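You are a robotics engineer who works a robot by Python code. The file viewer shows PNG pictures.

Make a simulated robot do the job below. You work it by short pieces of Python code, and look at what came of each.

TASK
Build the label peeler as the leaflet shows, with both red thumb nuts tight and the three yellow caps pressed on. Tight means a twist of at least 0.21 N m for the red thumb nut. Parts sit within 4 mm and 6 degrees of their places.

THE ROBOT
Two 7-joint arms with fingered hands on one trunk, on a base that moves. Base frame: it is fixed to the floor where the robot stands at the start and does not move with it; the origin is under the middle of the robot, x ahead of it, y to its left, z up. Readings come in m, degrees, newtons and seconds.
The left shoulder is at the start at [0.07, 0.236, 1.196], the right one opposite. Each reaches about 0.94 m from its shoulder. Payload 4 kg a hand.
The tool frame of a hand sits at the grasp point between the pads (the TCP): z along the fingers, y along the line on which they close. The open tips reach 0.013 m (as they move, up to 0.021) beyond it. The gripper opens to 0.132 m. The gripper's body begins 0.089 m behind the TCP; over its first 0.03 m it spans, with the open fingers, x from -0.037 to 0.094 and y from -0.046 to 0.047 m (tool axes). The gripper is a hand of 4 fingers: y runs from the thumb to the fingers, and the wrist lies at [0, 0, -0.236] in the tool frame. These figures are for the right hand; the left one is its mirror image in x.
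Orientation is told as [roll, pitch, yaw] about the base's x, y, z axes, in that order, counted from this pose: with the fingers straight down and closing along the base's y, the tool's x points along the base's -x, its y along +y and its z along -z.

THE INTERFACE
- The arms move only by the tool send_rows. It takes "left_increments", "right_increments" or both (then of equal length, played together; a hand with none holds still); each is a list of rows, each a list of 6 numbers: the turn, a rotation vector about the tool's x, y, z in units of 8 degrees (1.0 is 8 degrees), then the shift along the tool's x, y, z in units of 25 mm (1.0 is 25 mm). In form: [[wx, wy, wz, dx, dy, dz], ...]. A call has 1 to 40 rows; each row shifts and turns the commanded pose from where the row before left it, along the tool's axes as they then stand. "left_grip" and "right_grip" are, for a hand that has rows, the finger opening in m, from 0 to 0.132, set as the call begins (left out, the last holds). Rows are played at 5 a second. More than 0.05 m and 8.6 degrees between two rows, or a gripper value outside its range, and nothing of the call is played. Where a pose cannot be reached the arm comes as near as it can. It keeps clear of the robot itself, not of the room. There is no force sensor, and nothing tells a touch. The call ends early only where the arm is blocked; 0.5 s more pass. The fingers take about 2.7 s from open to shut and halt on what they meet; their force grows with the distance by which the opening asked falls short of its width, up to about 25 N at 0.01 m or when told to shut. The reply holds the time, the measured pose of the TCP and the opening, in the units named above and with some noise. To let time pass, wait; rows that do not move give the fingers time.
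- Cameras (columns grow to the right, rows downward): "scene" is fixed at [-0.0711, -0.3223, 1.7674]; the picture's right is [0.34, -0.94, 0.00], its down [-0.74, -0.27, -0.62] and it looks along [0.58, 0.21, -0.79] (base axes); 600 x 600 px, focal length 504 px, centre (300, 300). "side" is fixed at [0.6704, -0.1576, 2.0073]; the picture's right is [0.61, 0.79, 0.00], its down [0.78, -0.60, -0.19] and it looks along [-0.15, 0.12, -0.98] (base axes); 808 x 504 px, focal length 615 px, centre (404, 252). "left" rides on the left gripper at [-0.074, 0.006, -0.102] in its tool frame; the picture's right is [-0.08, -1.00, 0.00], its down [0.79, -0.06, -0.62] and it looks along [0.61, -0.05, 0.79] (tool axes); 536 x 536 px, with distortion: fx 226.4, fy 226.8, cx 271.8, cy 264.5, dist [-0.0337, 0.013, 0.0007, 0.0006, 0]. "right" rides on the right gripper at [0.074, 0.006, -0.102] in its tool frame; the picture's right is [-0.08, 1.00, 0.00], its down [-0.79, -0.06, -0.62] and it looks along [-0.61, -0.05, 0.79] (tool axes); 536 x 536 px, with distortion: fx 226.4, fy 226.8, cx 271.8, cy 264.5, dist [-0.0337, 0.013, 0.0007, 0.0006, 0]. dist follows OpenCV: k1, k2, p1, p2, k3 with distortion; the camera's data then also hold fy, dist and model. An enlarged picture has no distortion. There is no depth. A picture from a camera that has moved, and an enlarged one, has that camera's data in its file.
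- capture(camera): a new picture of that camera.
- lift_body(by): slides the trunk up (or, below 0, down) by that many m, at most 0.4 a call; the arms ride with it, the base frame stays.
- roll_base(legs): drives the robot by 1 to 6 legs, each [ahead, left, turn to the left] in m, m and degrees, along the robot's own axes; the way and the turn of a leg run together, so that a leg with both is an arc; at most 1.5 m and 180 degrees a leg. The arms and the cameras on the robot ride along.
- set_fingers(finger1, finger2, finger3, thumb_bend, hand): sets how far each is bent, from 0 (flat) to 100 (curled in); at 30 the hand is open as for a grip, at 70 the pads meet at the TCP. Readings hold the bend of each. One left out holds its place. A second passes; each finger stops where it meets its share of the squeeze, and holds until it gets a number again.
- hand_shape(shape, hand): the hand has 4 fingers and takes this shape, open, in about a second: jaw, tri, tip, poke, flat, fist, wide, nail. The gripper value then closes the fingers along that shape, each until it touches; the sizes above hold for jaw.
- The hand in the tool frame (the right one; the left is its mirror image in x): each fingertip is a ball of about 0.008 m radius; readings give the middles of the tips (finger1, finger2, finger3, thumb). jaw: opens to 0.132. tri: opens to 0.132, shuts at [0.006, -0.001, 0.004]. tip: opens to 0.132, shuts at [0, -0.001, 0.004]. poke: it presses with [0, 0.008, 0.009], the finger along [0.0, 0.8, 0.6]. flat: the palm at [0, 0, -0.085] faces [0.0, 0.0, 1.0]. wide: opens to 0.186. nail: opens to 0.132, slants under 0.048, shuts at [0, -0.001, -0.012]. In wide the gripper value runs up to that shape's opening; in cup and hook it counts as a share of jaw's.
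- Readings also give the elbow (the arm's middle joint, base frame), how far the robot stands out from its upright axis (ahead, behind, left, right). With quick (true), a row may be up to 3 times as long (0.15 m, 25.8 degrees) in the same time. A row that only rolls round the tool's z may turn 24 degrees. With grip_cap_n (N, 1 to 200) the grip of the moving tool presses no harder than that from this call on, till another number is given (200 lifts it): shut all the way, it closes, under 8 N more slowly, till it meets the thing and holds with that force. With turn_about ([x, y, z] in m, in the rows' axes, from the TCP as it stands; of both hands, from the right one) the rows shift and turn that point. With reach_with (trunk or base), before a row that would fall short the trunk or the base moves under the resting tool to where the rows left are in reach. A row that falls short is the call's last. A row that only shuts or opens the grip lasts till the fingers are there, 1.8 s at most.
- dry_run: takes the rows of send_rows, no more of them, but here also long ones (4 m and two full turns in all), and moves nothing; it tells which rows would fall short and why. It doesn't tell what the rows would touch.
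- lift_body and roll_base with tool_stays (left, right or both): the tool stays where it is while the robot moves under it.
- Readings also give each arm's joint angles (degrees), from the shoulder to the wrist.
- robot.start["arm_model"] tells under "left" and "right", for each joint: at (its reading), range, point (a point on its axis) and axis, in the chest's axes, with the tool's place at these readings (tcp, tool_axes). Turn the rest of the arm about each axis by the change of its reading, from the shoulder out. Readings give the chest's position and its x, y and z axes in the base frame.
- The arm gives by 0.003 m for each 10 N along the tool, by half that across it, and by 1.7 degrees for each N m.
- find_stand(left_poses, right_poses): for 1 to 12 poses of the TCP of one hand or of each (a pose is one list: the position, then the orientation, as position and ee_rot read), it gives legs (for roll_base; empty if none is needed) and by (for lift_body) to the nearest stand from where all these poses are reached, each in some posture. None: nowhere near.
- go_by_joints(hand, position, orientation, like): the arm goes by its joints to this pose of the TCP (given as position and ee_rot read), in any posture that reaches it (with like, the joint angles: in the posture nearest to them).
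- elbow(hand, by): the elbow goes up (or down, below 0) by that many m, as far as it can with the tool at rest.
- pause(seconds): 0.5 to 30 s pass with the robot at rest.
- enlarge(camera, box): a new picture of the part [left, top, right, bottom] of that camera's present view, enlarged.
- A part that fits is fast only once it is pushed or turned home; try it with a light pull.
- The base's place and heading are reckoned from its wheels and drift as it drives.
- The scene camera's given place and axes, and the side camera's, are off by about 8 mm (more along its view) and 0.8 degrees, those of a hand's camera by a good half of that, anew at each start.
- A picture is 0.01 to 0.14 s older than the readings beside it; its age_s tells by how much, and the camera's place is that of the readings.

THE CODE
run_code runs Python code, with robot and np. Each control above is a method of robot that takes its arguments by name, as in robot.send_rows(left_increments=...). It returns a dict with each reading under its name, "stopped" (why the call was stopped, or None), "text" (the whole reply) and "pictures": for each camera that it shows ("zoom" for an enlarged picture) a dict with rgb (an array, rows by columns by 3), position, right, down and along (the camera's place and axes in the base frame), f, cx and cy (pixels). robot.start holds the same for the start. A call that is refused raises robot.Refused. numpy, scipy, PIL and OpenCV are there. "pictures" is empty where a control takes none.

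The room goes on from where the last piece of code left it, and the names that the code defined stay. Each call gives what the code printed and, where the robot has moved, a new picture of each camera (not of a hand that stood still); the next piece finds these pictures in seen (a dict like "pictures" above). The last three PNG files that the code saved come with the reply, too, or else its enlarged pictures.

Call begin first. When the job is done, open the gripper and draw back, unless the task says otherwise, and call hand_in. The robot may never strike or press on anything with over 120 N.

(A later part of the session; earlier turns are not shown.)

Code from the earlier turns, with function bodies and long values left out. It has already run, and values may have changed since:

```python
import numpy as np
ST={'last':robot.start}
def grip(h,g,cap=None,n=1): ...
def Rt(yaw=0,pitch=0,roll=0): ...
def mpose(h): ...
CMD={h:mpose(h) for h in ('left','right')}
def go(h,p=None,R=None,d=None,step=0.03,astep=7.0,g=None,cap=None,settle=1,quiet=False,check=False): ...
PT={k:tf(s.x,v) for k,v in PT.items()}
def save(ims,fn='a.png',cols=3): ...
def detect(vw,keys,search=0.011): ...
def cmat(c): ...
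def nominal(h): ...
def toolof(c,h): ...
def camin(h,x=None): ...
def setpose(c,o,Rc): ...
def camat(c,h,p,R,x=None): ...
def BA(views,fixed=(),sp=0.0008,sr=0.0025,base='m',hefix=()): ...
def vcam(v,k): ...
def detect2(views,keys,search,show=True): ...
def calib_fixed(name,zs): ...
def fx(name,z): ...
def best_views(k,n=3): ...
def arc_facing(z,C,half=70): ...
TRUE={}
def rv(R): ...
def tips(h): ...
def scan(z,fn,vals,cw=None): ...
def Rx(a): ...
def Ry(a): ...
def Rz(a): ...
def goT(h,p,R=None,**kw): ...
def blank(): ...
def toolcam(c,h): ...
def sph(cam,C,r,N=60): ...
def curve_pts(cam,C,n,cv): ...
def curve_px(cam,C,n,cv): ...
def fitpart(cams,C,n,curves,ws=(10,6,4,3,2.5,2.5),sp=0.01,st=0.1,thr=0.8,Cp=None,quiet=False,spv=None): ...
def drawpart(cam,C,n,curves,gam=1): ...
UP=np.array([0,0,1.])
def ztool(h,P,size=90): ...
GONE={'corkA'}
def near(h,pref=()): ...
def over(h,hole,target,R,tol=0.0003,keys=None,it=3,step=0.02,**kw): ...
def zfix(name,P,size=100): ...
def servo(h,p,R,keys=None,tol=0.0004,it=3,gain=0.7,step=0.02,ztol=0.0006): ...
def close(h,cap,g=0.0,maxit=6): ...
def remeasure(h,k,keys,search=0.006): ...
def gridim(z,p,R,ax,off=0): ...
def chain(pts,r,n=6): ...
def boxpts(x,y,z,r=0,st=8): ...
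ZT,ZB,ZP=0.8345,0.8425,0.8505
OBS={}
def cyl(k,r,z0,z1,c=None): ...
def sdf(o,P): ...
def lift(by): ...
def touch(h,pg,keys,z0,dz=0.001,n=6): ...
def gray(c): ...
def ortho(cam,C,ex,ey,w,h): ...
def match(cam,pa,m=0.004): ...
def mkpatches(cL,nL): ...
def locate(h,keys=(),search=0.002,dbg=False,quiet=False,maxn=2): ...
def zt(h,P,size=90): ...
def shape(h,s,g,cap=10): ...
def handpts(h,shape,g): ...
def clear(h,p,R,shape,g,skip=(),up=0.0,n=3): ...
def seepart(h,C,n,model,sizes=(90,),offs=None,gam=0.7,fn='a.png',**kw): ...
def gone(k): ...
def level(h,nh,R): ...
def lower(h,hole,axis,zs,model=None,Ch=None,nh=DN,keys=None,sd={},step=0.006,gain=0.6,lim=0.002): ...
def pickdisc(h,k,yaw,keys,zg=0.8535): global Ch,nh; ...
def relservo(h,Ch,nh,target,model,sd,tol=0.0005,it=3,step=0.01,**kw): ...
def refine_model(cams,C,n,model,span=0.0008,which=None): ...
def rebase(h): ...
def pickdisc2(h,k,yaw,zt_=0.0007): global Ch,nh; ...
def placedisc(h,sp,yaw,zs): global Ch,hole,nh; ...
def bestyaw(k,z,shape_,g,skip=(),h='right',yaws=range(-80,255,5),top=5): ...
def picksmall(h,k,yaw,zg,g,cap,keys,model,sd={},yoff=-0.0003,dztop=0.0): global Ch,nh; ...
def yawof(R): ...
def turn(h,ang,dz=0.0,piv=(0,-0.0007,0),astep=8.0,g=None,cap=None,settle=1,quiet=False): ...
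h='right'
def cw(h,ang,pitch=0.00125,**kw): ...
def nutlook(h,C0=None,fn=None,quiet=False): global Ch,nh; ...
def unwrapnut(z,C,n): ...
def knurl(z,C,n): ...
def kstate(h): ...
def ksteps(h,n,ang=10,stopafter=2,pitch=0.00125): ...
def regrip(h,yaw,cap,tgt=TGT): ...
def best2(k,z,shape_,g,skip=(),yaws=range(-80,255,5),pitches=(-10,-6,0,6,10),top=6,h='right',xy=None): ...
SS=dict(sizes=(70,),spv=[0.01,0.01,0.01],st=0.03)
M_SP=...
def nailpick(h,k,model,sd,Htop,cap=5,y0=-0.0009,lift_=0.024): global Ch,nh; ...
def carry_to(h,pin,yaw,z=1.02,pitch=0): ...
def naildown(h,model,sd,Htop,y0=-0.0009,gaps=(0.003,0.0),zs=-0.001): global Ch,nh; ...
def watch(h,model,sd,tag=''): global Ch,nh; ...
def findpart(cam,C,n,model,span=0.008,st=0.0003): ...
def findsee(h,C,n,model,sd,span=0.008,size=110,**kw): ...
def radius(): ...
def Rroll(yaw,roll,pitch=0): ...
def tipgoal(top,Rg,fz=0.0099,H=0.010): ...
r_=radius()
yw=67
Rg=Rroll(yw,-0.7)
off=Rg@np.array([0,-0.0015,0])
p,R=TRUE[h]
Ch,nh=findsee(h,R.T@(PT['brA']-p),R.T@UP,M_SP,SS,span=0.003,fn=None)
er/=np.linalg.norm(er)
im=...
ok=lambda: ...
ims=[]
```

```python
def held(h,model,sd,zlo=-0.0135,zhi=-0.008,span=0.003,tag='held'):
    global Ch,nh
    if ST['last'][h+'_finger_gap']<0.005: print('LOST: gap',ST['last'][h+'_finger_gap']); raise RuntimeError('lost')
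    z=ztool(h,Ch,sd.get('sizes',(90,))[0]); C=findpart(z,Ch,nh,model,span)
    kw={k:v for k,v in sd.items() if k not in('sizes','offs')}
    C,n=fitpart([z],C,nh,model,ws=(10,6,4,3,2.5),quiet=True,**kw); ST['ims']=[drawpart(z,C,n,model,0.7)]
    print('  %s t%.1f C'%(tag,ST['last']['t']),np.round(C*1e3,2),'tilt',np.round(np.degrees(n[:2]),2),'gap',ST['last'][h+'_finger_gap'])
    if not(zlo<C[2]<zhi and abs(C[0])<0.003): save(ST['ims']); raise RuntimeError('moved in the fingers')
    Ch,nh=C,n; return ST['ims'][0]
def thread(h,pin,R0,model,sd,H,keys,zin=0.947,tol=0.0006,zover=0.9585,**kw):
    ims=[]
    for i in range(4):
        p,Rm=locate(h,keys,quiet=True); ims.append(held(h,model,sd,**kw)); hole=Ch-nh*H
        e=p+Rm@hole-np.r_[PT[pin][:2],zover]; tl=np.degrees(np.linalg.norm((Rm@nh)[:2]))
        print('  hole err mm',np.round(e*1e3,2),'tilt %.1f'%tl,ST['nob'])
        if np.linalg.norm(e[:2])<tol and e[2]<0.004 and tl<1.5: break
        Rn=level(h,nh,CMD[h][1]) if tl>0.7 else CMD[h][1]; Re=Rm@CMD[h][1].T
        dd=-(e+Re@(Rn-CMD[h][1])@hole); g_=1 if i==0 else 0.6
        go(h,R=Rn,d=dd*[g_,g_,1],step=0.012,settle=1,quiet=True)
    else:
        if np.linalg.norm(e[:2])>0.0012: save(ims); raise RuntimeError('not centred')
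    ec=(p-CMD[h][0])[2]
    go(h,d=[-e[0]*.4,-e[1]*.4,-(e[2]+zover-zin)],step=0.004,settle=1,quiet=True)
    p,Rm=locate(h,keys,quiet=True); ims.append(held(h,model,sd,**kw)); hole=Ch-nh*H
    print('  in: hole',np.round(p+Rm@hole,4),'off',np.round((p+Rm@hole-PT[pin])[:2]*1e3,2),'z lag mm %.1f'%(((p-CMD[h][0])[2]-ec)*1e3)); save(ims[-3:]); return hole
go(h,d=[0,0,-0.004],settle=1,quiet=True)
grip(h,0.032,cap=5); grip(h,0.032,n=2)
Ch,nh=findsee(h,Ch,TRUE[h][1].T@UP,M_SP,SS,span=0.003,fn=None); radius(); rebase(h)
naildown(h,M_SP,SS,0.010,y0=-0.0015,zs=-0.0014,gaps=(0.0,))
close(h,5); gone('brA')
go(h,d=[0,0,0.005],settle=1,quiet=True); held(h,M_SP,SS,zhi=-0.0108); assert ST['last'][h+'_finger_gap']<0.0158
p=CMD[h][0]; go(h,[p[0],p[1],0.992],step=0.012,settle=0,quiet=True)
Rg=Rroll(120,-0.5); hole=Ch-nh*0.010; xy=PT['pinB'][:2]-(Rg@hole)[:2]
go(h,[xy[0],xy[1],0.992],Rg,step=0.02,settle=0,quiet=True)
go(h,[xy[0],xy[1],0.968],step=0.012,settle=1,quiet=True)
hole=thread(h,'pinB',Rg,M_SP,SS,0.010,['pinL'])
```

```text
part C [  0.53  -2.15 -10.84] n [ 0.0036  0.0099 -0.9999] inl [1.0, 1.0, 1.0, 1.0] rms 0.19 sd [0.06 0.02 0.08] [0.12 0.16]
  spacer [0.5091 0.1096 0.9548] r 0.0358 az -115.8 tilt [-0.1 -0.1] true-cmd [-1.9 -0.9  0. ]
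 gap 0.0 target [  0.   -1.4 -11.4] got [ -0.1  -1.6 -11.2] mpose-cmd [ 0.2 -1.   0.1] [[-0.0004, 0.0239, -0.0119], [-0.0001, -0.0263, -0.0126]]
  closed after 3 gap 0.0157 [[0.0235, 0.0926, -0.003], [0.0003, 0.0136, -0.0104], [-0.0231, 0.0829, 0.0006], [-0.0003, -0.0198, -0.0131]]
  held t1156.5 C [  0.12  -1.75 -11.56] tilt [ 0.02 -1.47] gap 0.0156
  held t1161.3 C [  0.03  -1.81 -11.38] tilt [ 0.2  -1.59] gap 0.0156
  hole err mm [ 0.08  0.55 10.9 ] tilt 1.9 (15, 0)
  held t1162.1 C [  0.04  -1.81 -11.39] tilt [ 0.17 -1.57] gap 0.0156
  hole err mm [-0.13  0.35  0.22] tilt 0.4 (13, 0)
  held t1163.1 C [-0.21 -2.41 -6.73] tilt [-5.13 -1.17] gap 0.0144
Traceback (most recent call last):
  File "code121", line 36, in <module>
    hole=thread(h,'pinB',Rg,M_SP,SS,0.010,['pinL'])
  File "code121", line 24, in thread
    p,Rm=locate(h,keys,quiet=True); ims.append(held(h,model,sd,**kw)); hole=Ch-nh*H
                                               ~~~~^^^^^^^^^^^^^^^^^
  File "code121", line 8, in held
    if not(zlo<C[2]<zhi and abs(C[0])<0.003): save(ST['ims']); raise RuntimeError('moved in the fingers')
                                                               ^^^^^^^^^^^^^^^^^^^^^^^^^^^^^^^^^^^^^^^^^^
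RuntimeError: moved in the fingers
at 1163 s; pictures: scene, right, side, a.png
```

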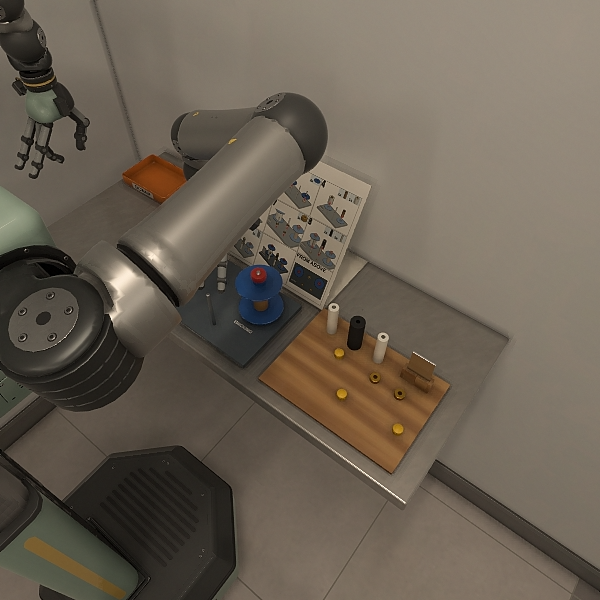

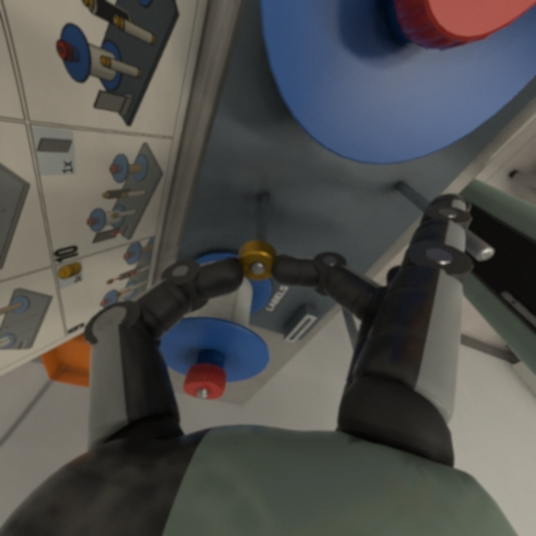

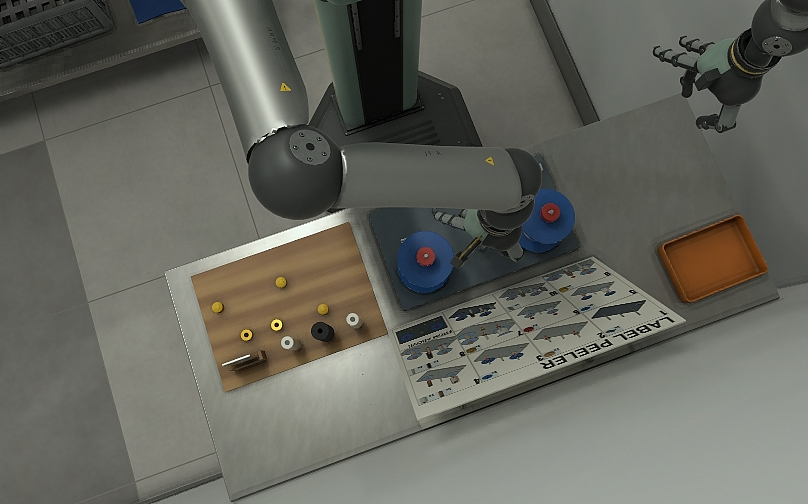

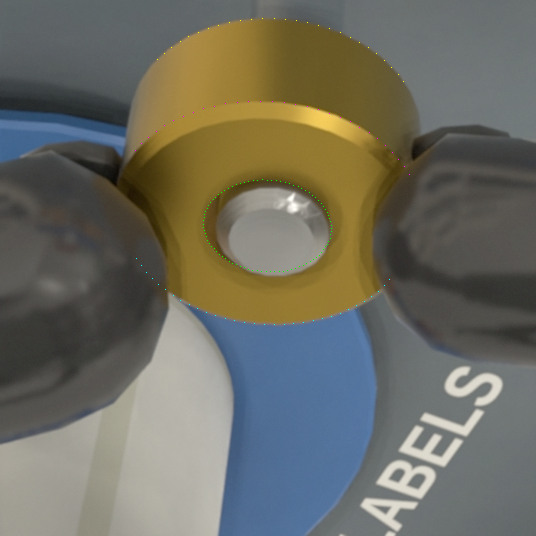

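```python
def slide_down(h,pin,zs,keys,axis_pt):
    ims=[]
    for zz in zs:
        p,Rm=locate(h,keys,quiet=True); e=(p+Rm@axis_pt-PT[pin])[:2]; ec=(p-CMD[h][0])[2]
        go(h,d=[-e[0]*.6,-e[1]*.6,zz-p[2]],step=0.008,settle=1,quiet=True)
        p,Rm=locate(h,keys,quiet=True); lag=(p-CMD[h][0])[2]-ec
        print('  z %.4f'%p[2],'off',np.round((p+Rm@axis_pt-PT[pin])[:2]*1e3,2),'lag %.1f'%(lag*1e3),'gap',ST['last'][h+'_finger_gap'],ST['nob'])
        ims.append(ztool(h,axis_pt,90)['rgb'])
        if lag>0.0025: print('blocked'); break
    return ims
ims=slide_down(h,'pinB',[0.93,0.905,0.884],['pinL'],np.array([0,-0.002,-0.004]))
save(ims)
```

```text
z 0.9306 off [ 0.66 -0.49] lag 0.6 gap 0.0121 (11, 0)
  z 0.9051 off [-0.49  0.16] lag 0.1 gap 0.0121 (7, 0)
  z 0.8849 off [ 0.31 -0.26] lag 0.9 gap 0.0075 (6, 0)
at 1166 s; pictures: scene, right, side, a.png
```

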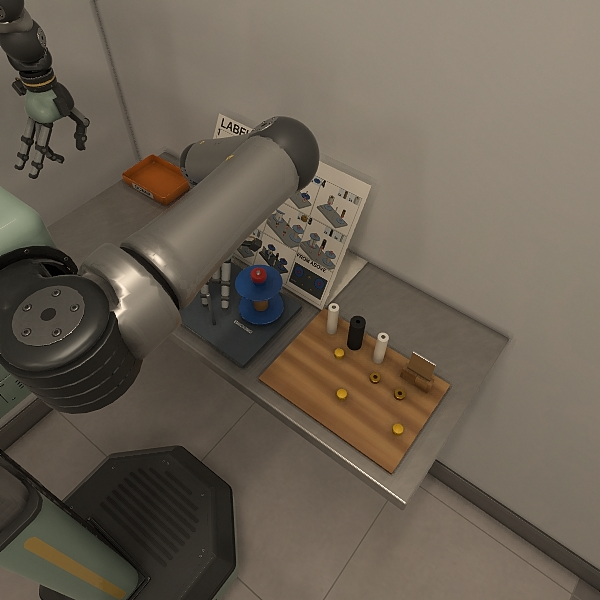

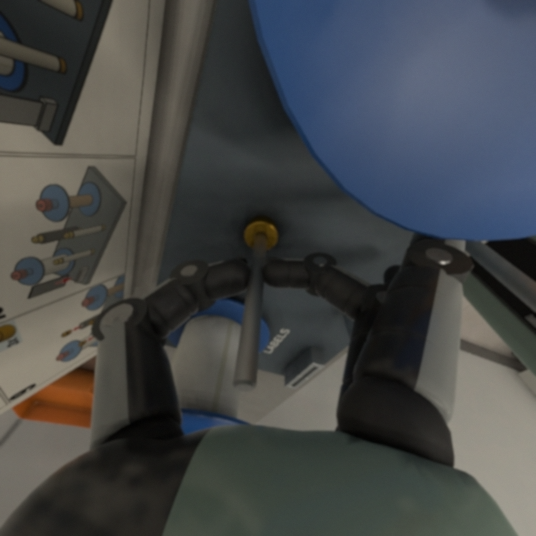

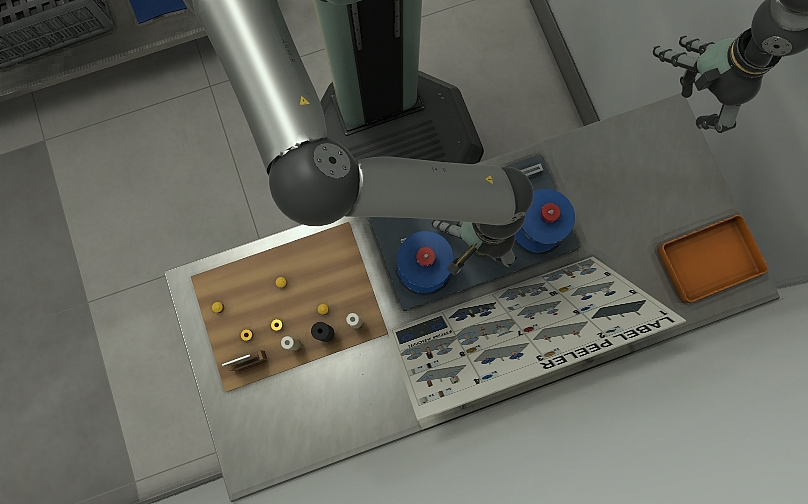

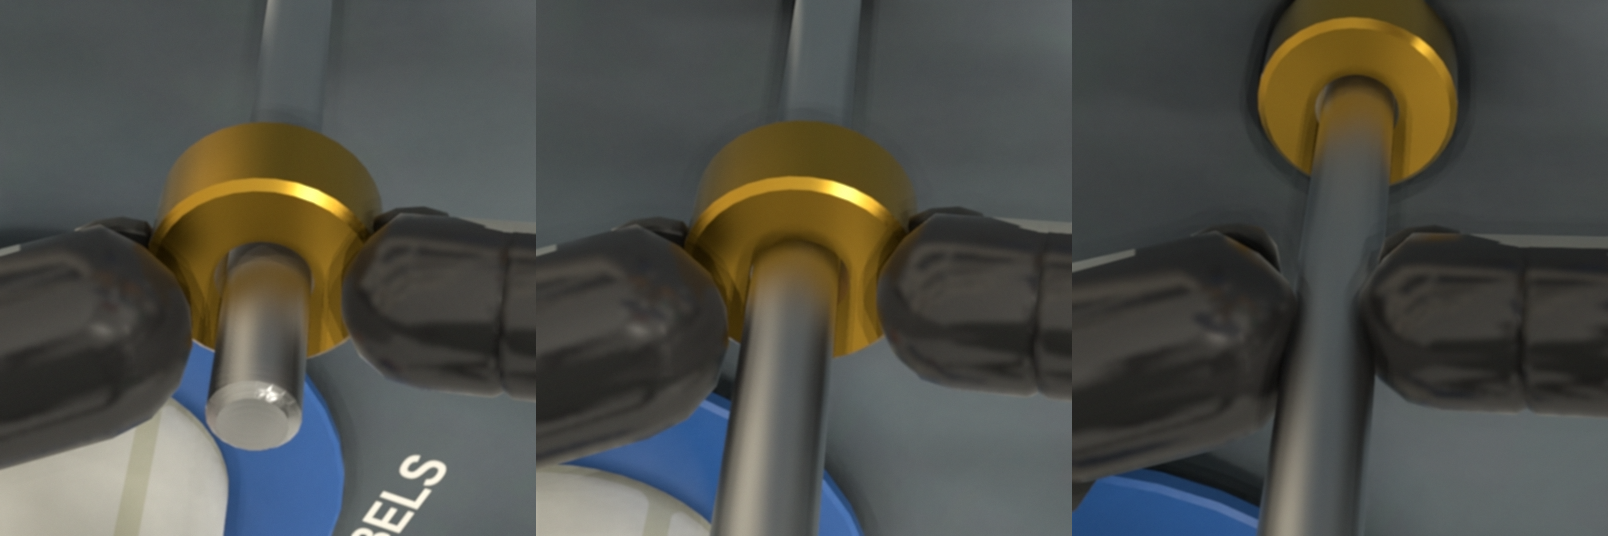

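```python
grip(h,0.034,cap=5); grip(h,0.034,n=1)
p,R=locate(h,['pinL']); rebase(h)
go(h,d=[0,0,0.02],step=0.01,settle=2,quiet=True); p,R=locate(h,['pinL'])
M_SPp=[M_SP[1],M_SP[3]]
z=zt(h,np.r_[PT['pinB'][:2],0.8605],70); C,n=fitpart([z],np.r_[PT['pinB'][:2],0.8605],UP,M_SPp,ws=(8,5,3,2.5),spv=[0.0005,0.0005,0.005],st=0.01); save([drawpart(z,C,n,M_SP,0.6)])
go(h,[CMD[h][0][0],CMD[h][0][1],1.02],step=0.02,settle=0)
cyl('spcB',0.011,0.8505,0.8605,PT['pinB'])
for k,sk in (('brC',()),('brB',('brC',))):
    best2(k,ZB+0.005,'nail',0.031,skip=sk,pitches=(0,),yaws=range(-80,255,3),top=8)
    for xy in ([0.513,-0.225],[0.505,-0.215],[0.51,-0.235]):
        print(xy,[(y,clear(h,np.r_[xy,ZB-0.0015],Rt(y),'nail',0.033,skip=('board',k)+sk,up=0.05,n=2)) for y in (170,180,190)])
```

```text
loc 6 [] true [0.5304 0.2556 0.8845] true-cmd [0.5  0.27 1.26] [ 0.22  0.18 -0.28] sd [0.14 0.13 0.19] res 0.7
  loc 7 [] true [0.5294 0.2556 0.9047] true-cmd [-1.07  0.05  0.21] [ 0.11 -0.07  0.02] sd [0.13 0.14 0.19] res 0.6
  part C [531.69 256.73 859.85] n [ 0.0041 -0.0019  1.    ] inl [1.0, 0.7] rms 0.24 sd [0.11 0.35 0.85] [0.37 0.24]
right t1171.3 cmd [0.5304 0.2556 1.02  ] err mm [-1.  -0.5  1. ] deg [ 0.  -0.1 -0.1] gap 0.0344 q [108, 6, -115, 98, -64, 14, -29]
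brC nail [(1, 0, [('peel', 3.6), ('whB', 4.2)]), (4, 0, [('peel', 2.1), ('brB', 7.2)]), (7, 0, [('peel', 0.7), ('brB', 7.6)]), (169, 0, [('brB', 0.2), ('peel', 1.4)]), (187, 0, [('brB', 0.2), ('peel', 0.6)]), (-2, 0, [('whB', 0.1), ('peel', 3.8)]), (166, 0, [('peel', 0.1), ('brB', 0.9)]), (172, 0, [('brB', -0.3), ('peel', 2.1)])]
[0.513, -0.225] [(170, [('peel', -1.0), ('brB', 5.4)]), (180, [('peel', -0.2), ('brB', 8.3)]), (190, [('peel', -1.0), ('brB', 13.7)])]
[0.505, -0.215] [(170, [('peel', -1.0), ('brB', 1.5)]), (180, [('peel', -1.0), ('brB', 7.2)]), (190, [('peel', -1.0), ('brB', 14.3)])]
[0.51, -0.235] [(170, [('peel', -1.0), ('brB', 14.7)]), (180, [('peel', -1.0), ('brB', 17.5)]), (190, [('peel', -1.0), ('brB', 22.7)])]
brB nail [(172, 0, [('whB', 6.2), ('peel', 7.8)]), (169, 0, [('whB', 6.1), ('capC', 9.3)]), (166, 0, [('capC', 4.2), ('whB', 6.0)]), (175, 0, [('holder', 4.0), ('peel', 6.4)]), (67, 0, [('capB', 2.7), ('holder', 3.2)]), (145, 0, [('whB', 2.5), ('capC', 4.8)]), (64, 0, [('holder', 0.8), ('capB', 2.8)]), (142, 0, [('whB', 0.2), ('peel', 5.5)])]
[0.513, -0.225] [(170, [('peel', -1.0), ('holder', 29.1)]), (180, [('peel', -0.2), ('holder', 31.8)]), (190, [('peel', -1.0), ('holder', 23.2)])]
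[0.505, -0.215] [(170, [('peel', -1.0), ('capC', 18.7)]), (180, [('peel', -1.0), ('capC', 25.9)]), (190, [('peel', -1.0), ('holder', 20.3)])]
[0.51, -0.235] [(170, [('peel', -1.0), ('capC', 28.1)]), (180, [('peel', -1.0), ('capC', 32.3)]), (190, [('peel', -1.0), ('holder', 31.7)])]
at 1171 s; pictures: scene, right, side, a.png
```

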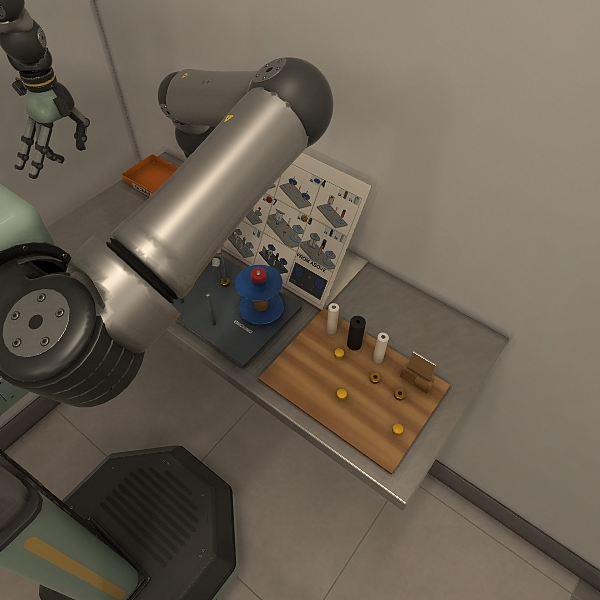

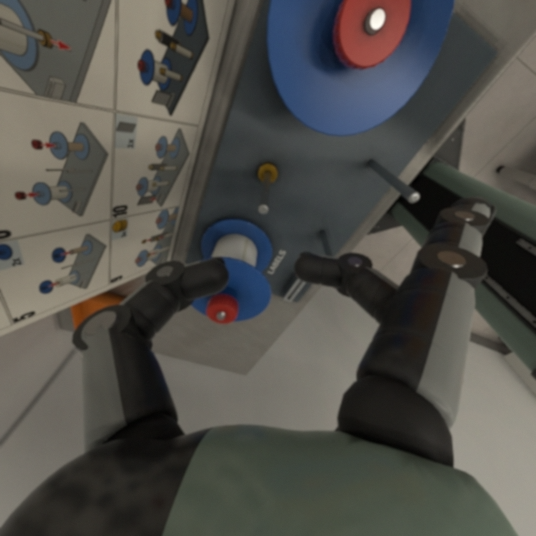

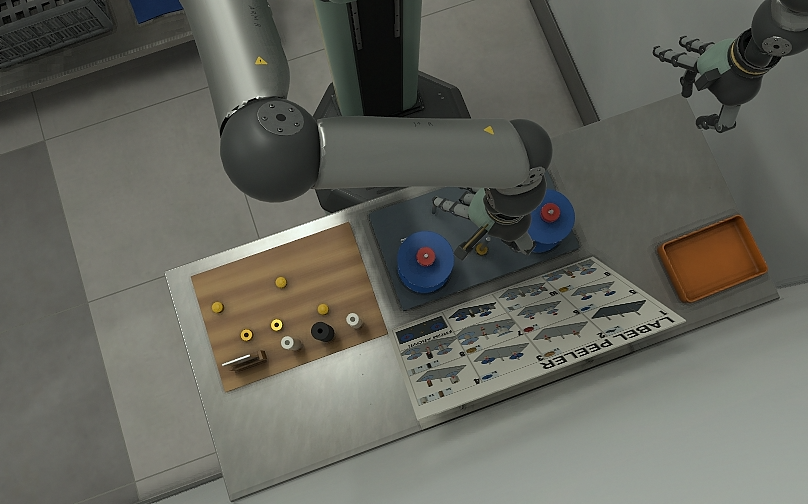

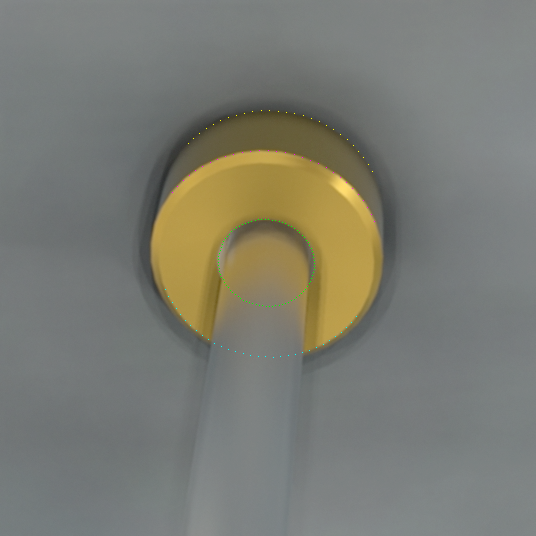

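```python
best2('brC',ZB+0.016,'jaw',0.030,pitches=(0,),yaws=range(-80,255,3),top=10)
best2('brB',ZB+0.016,'jaw',0.030,pitches=(0,),yaws=range(-80,255,3),top=10)
best2('brB',ZB+0.016,'jaw',0.030,skip=('brC',),pitches=(0,),yaws=range(-80,255,3),top=6)
best2('brC',ZB+0.016,'jaw',0.030,skip=('brB',),pitches=(0,),yaws=range(-80,255,3),top=6)
S1=np.array([0.44,-0.184])
for y in (0,20,40,60,90,140,160,180): print(y,clear(h,np.r_[S1,ZB+0.016],Rt(y),'jaw',0.03,skip=('board','brB','brC'),n=2),clear(h,np.r_[S1,ZB-0.0015],Rt(y),'nail',0.033,skip=('board','brB','brC'),n=2,up=0.05))
print(OBS['board'])
blank()
```

```text
brC jaw [(163, 0, [('peel', 7.5), ('holder', 9.0)]), (166, 0, [('holder', 7.5), ('peel', 8.2)]), (13, 0, [('peel', 7.2), ('holder', 7.6)]), (160, 0, [('peel', 7.0), ('holder', 10.6)]), (157, 0, [('peel', 6.8), ('holder', 9.3)]), (16, 0, [('peel', 6.7), ('brB', 7.7)]), (19, 0, [('peel', 6.3), ('brB', 7.0)]), (154, 0, [('peel', 6.1), ('holder', 7.6)]), (169, 0, [('holder', 6.1), ('peel', 9.1)]), (10, 0, [('holder', 6.0), ('peel', 7.8)])]
brB jaw [(70, 0, [('holder', 11.5), ('whB', 11.5)]), (67, 0, [('holder', 9.9), ('peel', 12.9)]), (16, 0, [('holder', 9.6), ('whB', 11.1)]), (73, 0, [('whB', 9.6), ('peel', 13.0)]), (13, 0, [('whB', 9.5), ('holder', 11.3)]), (64, 0, [('holder', 8.3), ('peel', 10.5)]), (163, 0, [('holder', 8.1), ('brC', 8.6)]), (19, 0, [('holder', 8.0), ('peel', 12.7)]), (10, 0, [('whB', 7.9), ('peel', 12.4)]), (160, 0, [('brC', 7.7), ('holder', 9.3)])]
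brB jaw [(70, 0, [('holder', 11.5), ('whB', 11.5)]), (157, 0, [('holder', 10.6), ('whB', 10.8)]), (67, 0, [('holder', 9.9), ('peel', 12.9)]), (16, 0, [('holder', 9.6), ('whB', 11.1)]), (73, 0, [('whB', 9.6), ('peel', 13.0)]), (13, 0, [('whB', 9.5), ('holder', 11.3)])]
brC jaw [(163, 0, [('peel', 7.5), ('holder', 9.0)]), (166, 0, [('holder', 7.5), ('peel', 8.2)]), (13, 0, [('peel', 7.2), ('holder', 7.6)]), (160, 0, [('peel', 7.0), ('holder', 10.6)]), (157, 0, [('peel', 6.8), ('holder', 9.3)]), (16, 0, [('peel', 6.7), ('holder', 9.2)])]
0 [('capB', 10.4), ('capC', 20.2)] [('capB', -0.5), ('capC', 4.4)]
20 [('capB', 6.8), ('capC', 18.0)] [('capC', -1.3), ('capB', 10.5)]
40 [('capB', 13.5), ('capC', 21.5)] [('capC', 7.5), ('capB', 30.8)]
60 [('capB', 22.0), ('capC', 29.3)] [('capC', 22.5), ('capB', 45.0)]
90 [('capB', 38.0), ('capC', 40.1)] [('capC', 43.2), ('capB', 43.5)]
140 [('capC', 15.2), ('capB', 21.5)] [('capB', 8.5), ('capC', 33.4)]
160 [('capC', 7.7), ('capB', 17.4)] [('capB', -1.8), ('capC', 12.6)]
180 [('capC', 10.0), ('capB', 18.9)] [('capC', -1.1), ('capB', 2.4)]
('b', array([ 0.385 , -0.285 ,  0.8345]), array([0.615 , 0.04  , 0.8425]))
at 1171 s; pictures: z.png
```

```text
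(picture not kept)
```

```python
def relto(h,t,model,sd,tolxy=0.0007,tolz=0.0006,it=3,step=0.006):
    global Ch,nh
    n0=nh.copy(); sdq=dict(sd); sdq['st']=0.003; t=np.array(t,float)
    for i in range(it):
        e=Ch-t
        if i and np.linalg.norm(e-n0*(e@n0))<tolxy and abs(e@n0)<tolz: break
        k_=1 if i==0 else 0.5
        go(h,d=CMD[h][1]@e*k_,step=step,settle=2,quiet=True)
        Ch,nh=findsee(h,Ch-e*k_,n0,model,sdq,span=0.003,fn=None,quiet=True)
    print('  relto',np.round(t*1e3,1),'got',np.round(Ch*1e3,1),'mpose-cmd',np.round((mpose(h)[0]-CMD[h][0])*1e3,1))
def dragto(h,k,way,model,sd,zg):
    global Ch,nh
    ims=[]
    for u_,v_,y_ in way:
        R_=Rt(y_); off=R_@Ch; go(h,[u_-off[0],v_-off[1],CMD[h][0][2]],R_,step=0.006,astep=5,settle=1,quiet=True)
        Ch,nh=findsee(h,Ch,nh,model,dict(sd,st=0.003),span=0.006,fn=None,quiet=True); ims.append(ST['ims'][0])
        pm,Rm=mpose(h); print('  drag',np.round(pm+Rm@Ch,4),'in tool',np.round(Ch*1e3,1),'gap',ST['last'][h+'_finger_gap'])
        if abs(Ch[0])>0.004: print('wandered'); break
        dz=zg-Ch[2]
        if abs(dz)>0.0007: go(h,d=[0,0,np.clip(dz*0.6,-0.001,0.001)],settle=0,quiet=True)
    return ims
def checkway(h,k,p0,y0,way,shape_,g,z,skip=()):
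    pts=[(p0[0],p0[1],y0)]+list(way); worst=[]
    for a,b in zip(pts[:-1],pts[1:]):
        for s in np.linspace(0,1,6):
            q=np.array(a)*(1-s)+np.array(b)*s; worst.append(clear(h,np.r_[q[:2],z],Rt(q[2]),shape_,g,skip=('board',k)+tuple(skip),n=1)[0])
    print('  way clearance',min(worst,key=lambda t:t[1]))
way=[(0.515,-0.158,75),(0.49,-0.172,90),(0.465,-0.182,90),(0.44,-0.184,90)]
checkway(h,'brB',PT['brB'],70,way,'jaw',0.03,ZB+0.015)
go(h,[0.52,-0.154,1.02],Rt(70),check=True,settle=0,quiet=True)
shape(h,'jaw',0.031,cap=10)
go(h,[0.5303,-0.154,0.96],Rt(70),check=True,settle=2); locate(h,['brB','brC','whB','blk','whA'],maxn=4); rebase(h)
off=Rt(70)@np.array([0,-0.0012,0])
servo(h,np.r_[(PT['brB']-off)[:2],0.885],Rt(70),keys=['brB','brC','whB','blk','whA'],tol=0.001,step=0.015)
p,R=TRUE[h]; Ch,nh=findsee(h,R.T@(PT['brB']-p),R.T@UP,M_SP,SS,span=0.003,fn=None)
relto(h,[0,-0.0012,0.009],M_SP,SS); relto(h,[0,-0.0012,0.005],M_SP,SS)
close(h,2,g=0.015); ims=[watch(h,M_SP,SS,'closed')]
ims+=dragto(h,'brB',way[:2],M_SP,SS,0.005); save(ims)
```

```text
way clearance ('capB', 5.0)
right t1181.1 cmd [ 0.5303 -0.154   0.96  ] err mm [ 0.1 -0.3 -0.6] deg [ 0.1 -0.4  0.2] gap 0.0318 q [108, 60, -127, 102, -67, 4, -30]
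  loc 8 ['brB', 'brC', 'blk', 'whA'] true [ 0.5307 -0.1532  0.9598] true-cmd [ 0.38  0.79 -0.18] [-0.12 -0.41  0.33] sd [0.07 0.05 0.07] res 1.9
  servo err mm [-0.85 -0.5  -0.44] n (0, 4) tries 1 true-cmd [-0.9 -0.5 -0.4] [-0.13 -0.06 -0.15]
  part C [-0.86 -1.78 32.06] n [ 0.0005  0.0002 -1.    ] inl [1.0, 1.0, 0.84, 0.89] rms 0.21 sd [0.07 0.02 0.14] [0.17 0.27]
  relto [ 0.  -1.2  9. ] got [-0.3 -0.8  8.6] mpose-cmd [-0.8 -0.8 -0.8]
  relto [ 0.  -1.2  5. ] got [ 0.1 -1.2  4.9] mpose-cmd [-1.8 -1.8 -2. ]
  closed after 2 gap 0.0196 [[0.0228, 0.0168, 0.0055], [-0.0005, 0.0193, 0.0048], [-0.0231, 0.0163, 0.0056], [-0.0001, -0.0186, 0.0027]]
closed t1186.7 C [-0.18  1.35  4.93] tilt [0.15 1.79] gap 0.0196 [[-0.5, 19.3, 4.8], [-0.1, -18.6, 2.7]] [17. 16.] [65.0, 63.0, 65.0, 64.0]
  drag [ 0.514 -0.16   0.854] in tool [-0.1  1.2  5.2] gap 0.0191
  drag [ 0.489 -0.173  0.852] in tool [-0.5  0.8  5.6] gap 0.0192
at 1189 s; pictures: scene, right, side, a.png
```

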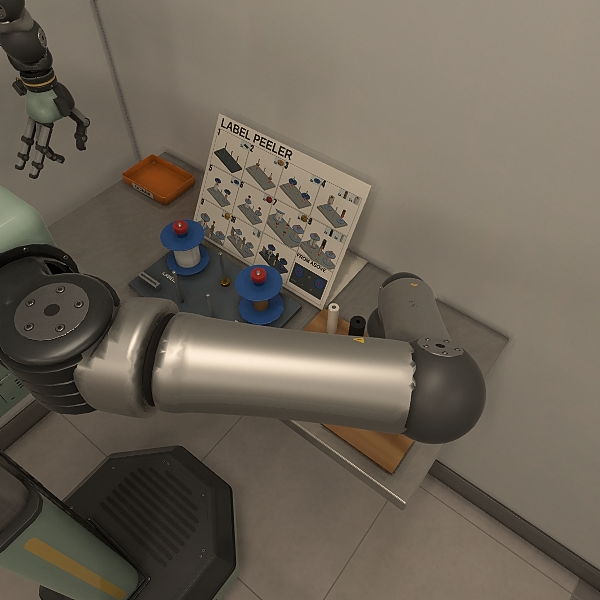

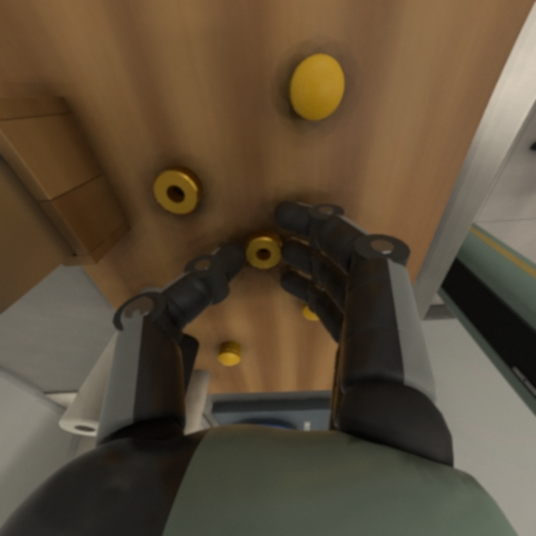

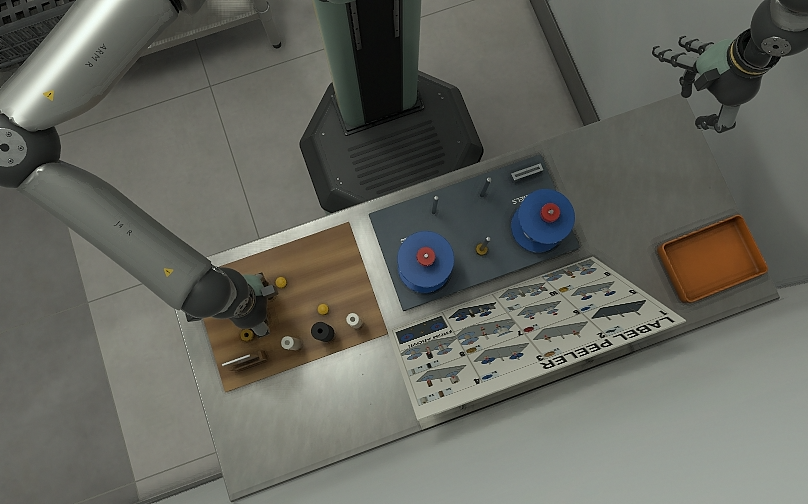

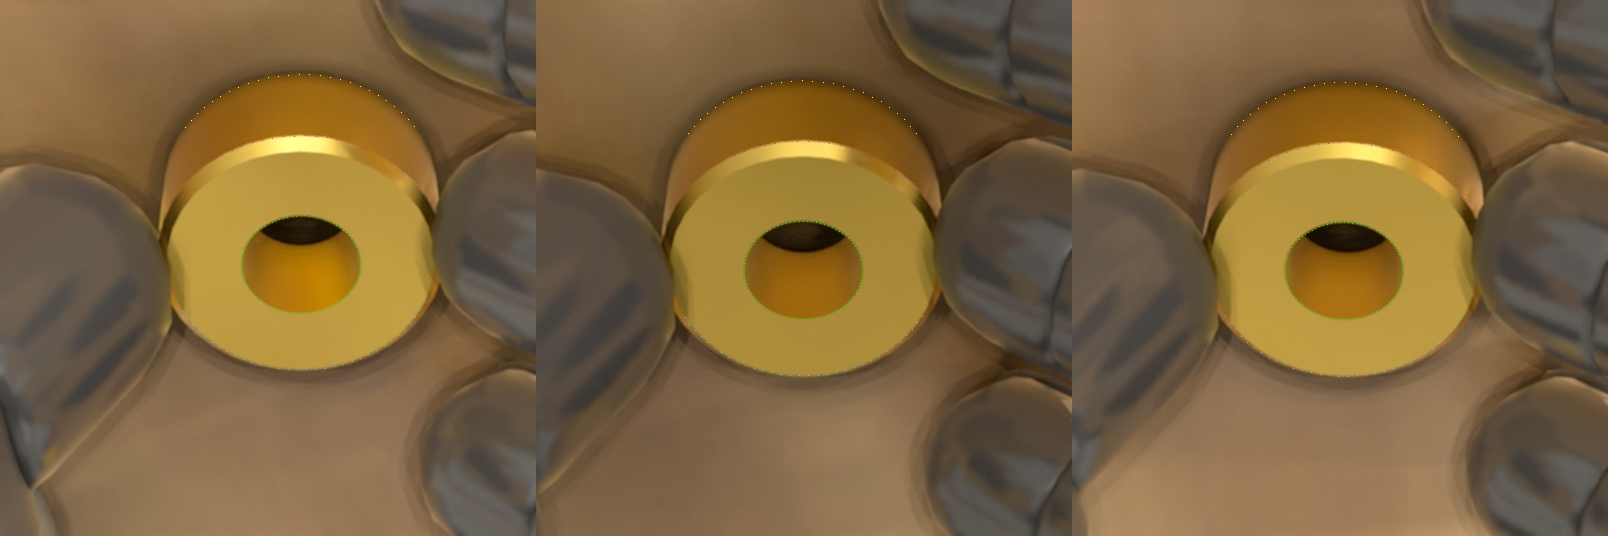

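```python
ims=dragto(h,'brB',way[2:],M_SP,SS,0.005)
def nail_regrip(h,k,model,sd,H,yaw=90,g=0.033,zs=-0.0018,cap=5,y0=-0.0015,surf=ZB):
    global Ch,nh
    pm,Rm=mpose(h); top=pm+Rm@Ch; top[2]=surf+H; PT[k]=top; GONE.add(k); CMD[h]=(pm,CMD[h][1])
    Rg=Rroll(yaw,-0.7); off=Rg@np.array([0,y0,0])
    go(h,d=[0,0,0.012],step=0.004,settle=0,quiet=True); go(h,np.r_[(top-off)[:2],surf+0.075],Rg,step=0.02,settle=0,quiet=True)
    shape(h,'nail',g,cap=10)
    go(h,np.r_[(top-off)[:2],surf+H+0.006],Rg,step=0.015,settle=2,quiet=True)
    pm,Rm=mpose(h); Ch,nh=findsee(h,Rm.T@(top-pm),Rm.T@UP,model,dict(sd,st=0.005),span=0.005,fn=None)
    naildown(h,model,sd,H,y0=y0,zs=zs)
grip(h,0.031,cap=5); grip(h,0.031,n=2); Ch,nh=findsee(h,Ch,nh,M_SP,SS,span=0.004,fn=None)
nail_regrip(h,'brB',M_SP,SS,0.010)
ims=[watch(h,M_SP,SS,'open')]
close(h,5); gone('brB'); ims.append(held(h,M_SP,SS))
go(h,d=[0,0,0.005],settle=1,quiet=True); ims.append(held(h,M_SP,SS)); save(ims)
```

```text
drag [ 0.4636 -0.1834  0.8521] in tool [-0.3  0.6  5.9] gap 0.0191
  drag [ 0.4393 -0.1855  0.8525] in tool [0.  0.6 5.1] gap 0.0191
  part C [0.12 1.22 4.86] n [-0.0018  0.0014 -1.    ] inl [1.0, 0.93, 0.94, 0.67] rms 0.29 sd [0.08 0.02 0.12] [0.15 0.23]
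  part C [-0.06 -1.3   5.47] n [-0.0048  0.0131 -0.9999] inl [1.0, 1.0, 0.94, 0.89] rms 0.27 sd [0.07 0.02 0.1 ] [0.13 0.17]
 gap 0.003 target [-0.  -1.5 -8.8] got [ 0.  -1.5 -9.1] mpose-cmd [-0.6 -0.7 -0.9] [[-0.0002, 0.0241, -0.0104], [-0.0002, -0.0256, -0.012]]
 gap 0.0 target [ -0.   -1.4 -11.8] got [ -0.2  -1.1 -11.6] mpose-cmd [-0.1  0.3 -0.2] [[-0.0002, 0.0241, -0.0104], [-0.0002, -0.0256, -0.012]]
open t1206.0 C [ -0.24  -1.07 -11.62] tilt [-0.25  0.72] gap 0.0328 [[-0.2, 24.1, -10.4], [-0.2, -25.6, -12.0]] [101. 101.] [2.0, 65.0, 2.0, 50.0]
  closed after 4 gap 0.0159 [[0.0233, 0.0907, -0.003], [-0.0005, 0.0144, -0.0106], [-0.0227, 0.084, -0.0003], [0.0002, -0.0202, -0.011]]
  held t1210.1 C [ -0.29  -1.45 -11.93] tilt [-0.19  0.26] gap 0.0159
  held t1210.6 C [ -0.13  -1.42 -12.12] tilt [-0.41  0.24] gap 0.0159
at 1211 s; pictures: scene, right, side, a.png
```

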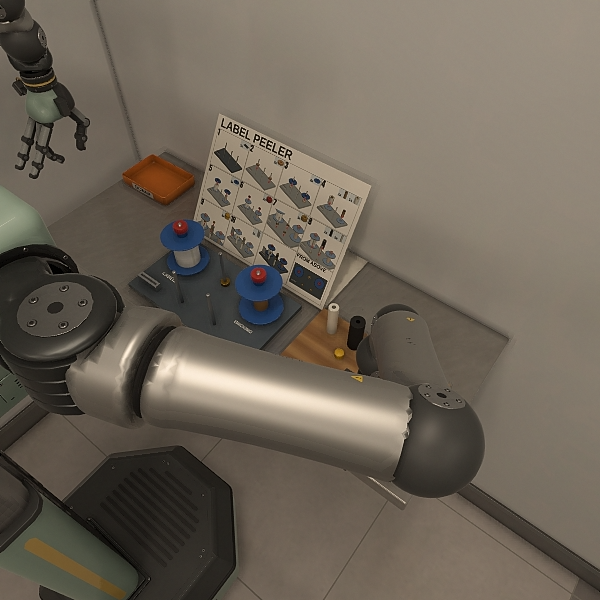

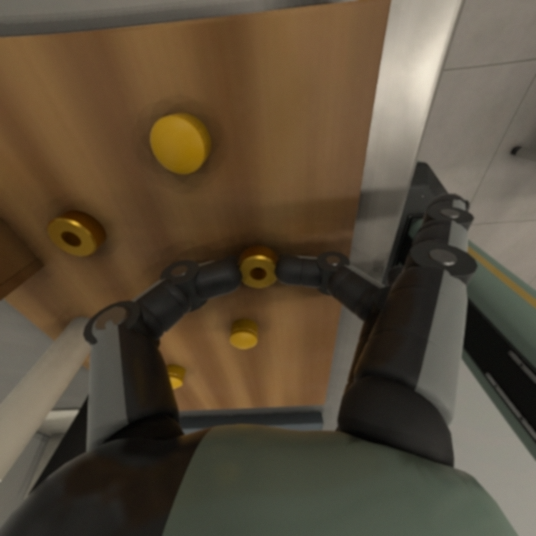

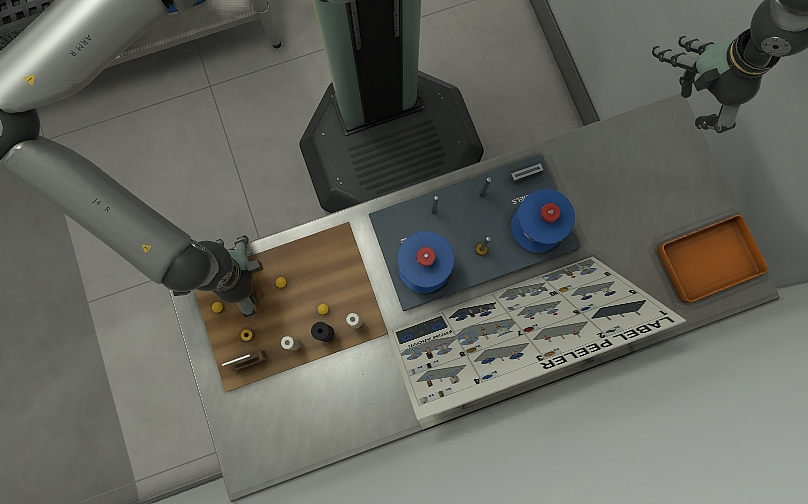

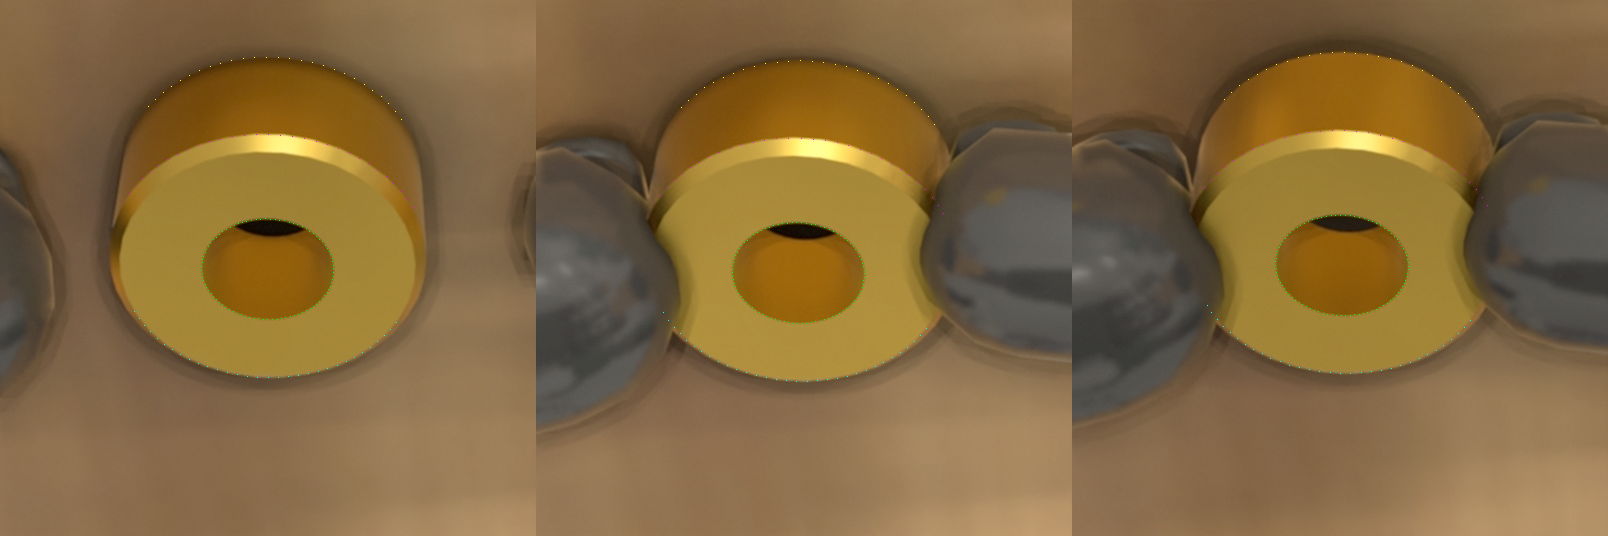

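```python
ims=[]
for i in range(6):
    turn(h,18,piv=Ch*[1,1,0],quiet=True,settle=0); turn(h,-36,piv=Ch*[1,1,0],quiet=True,settle=0); turn(h,18,piv=Ch*[1,1,0],quiet=True,settle=0)
    go(h,d=[0,0,0.008],settle=0,quiet=True); go(h,d=[0,0,-0.008],settle=1,quiet=True)
    ims.append(held(h,M_SP,SS)); print(ST['last']['right_bend'])
save(ims)
```

```text
held t1215.3 C [ -0.14  -1.42 -12.1 ] tilt [-0.4  0.2] gap 0.0158
[12.0, 72.0, 22.0, 53.0]
  held t1219.7 C [ -0.13  -1.42 -12.1 ] tilt [-0.43  0.21] gap 0.0158
[12.0, 72.0, 22.0, 53.0]
  held t1224.8 C [ -0.13  -1.63 -12.04] tilt [-0.3  -0.85] gap 0.0155
[12.0, 72.0, 22.0, 53.0]
  held t1229.7 C [ -0.14  -1.65 -12.01] tilt [-0.31 -0.93] gap 0.0155
[12.0, 72.0, 22.0, 53.0]
  held t1234.5 C [ -0.15  -1.66 -12.  ] tilt [-0.32 -1.  ] gap 0.0155
[12.0, 72.0, 22.0, 53.0]
  held t1239.0 C [ -0.15  -1.59 -11.9 ] tilt [-0.43 -0.7 ] gap 0.0154
[12.0, 72.0, 22.0, 53.0]
at 1239 s; pictures: scene, side, a.png
```

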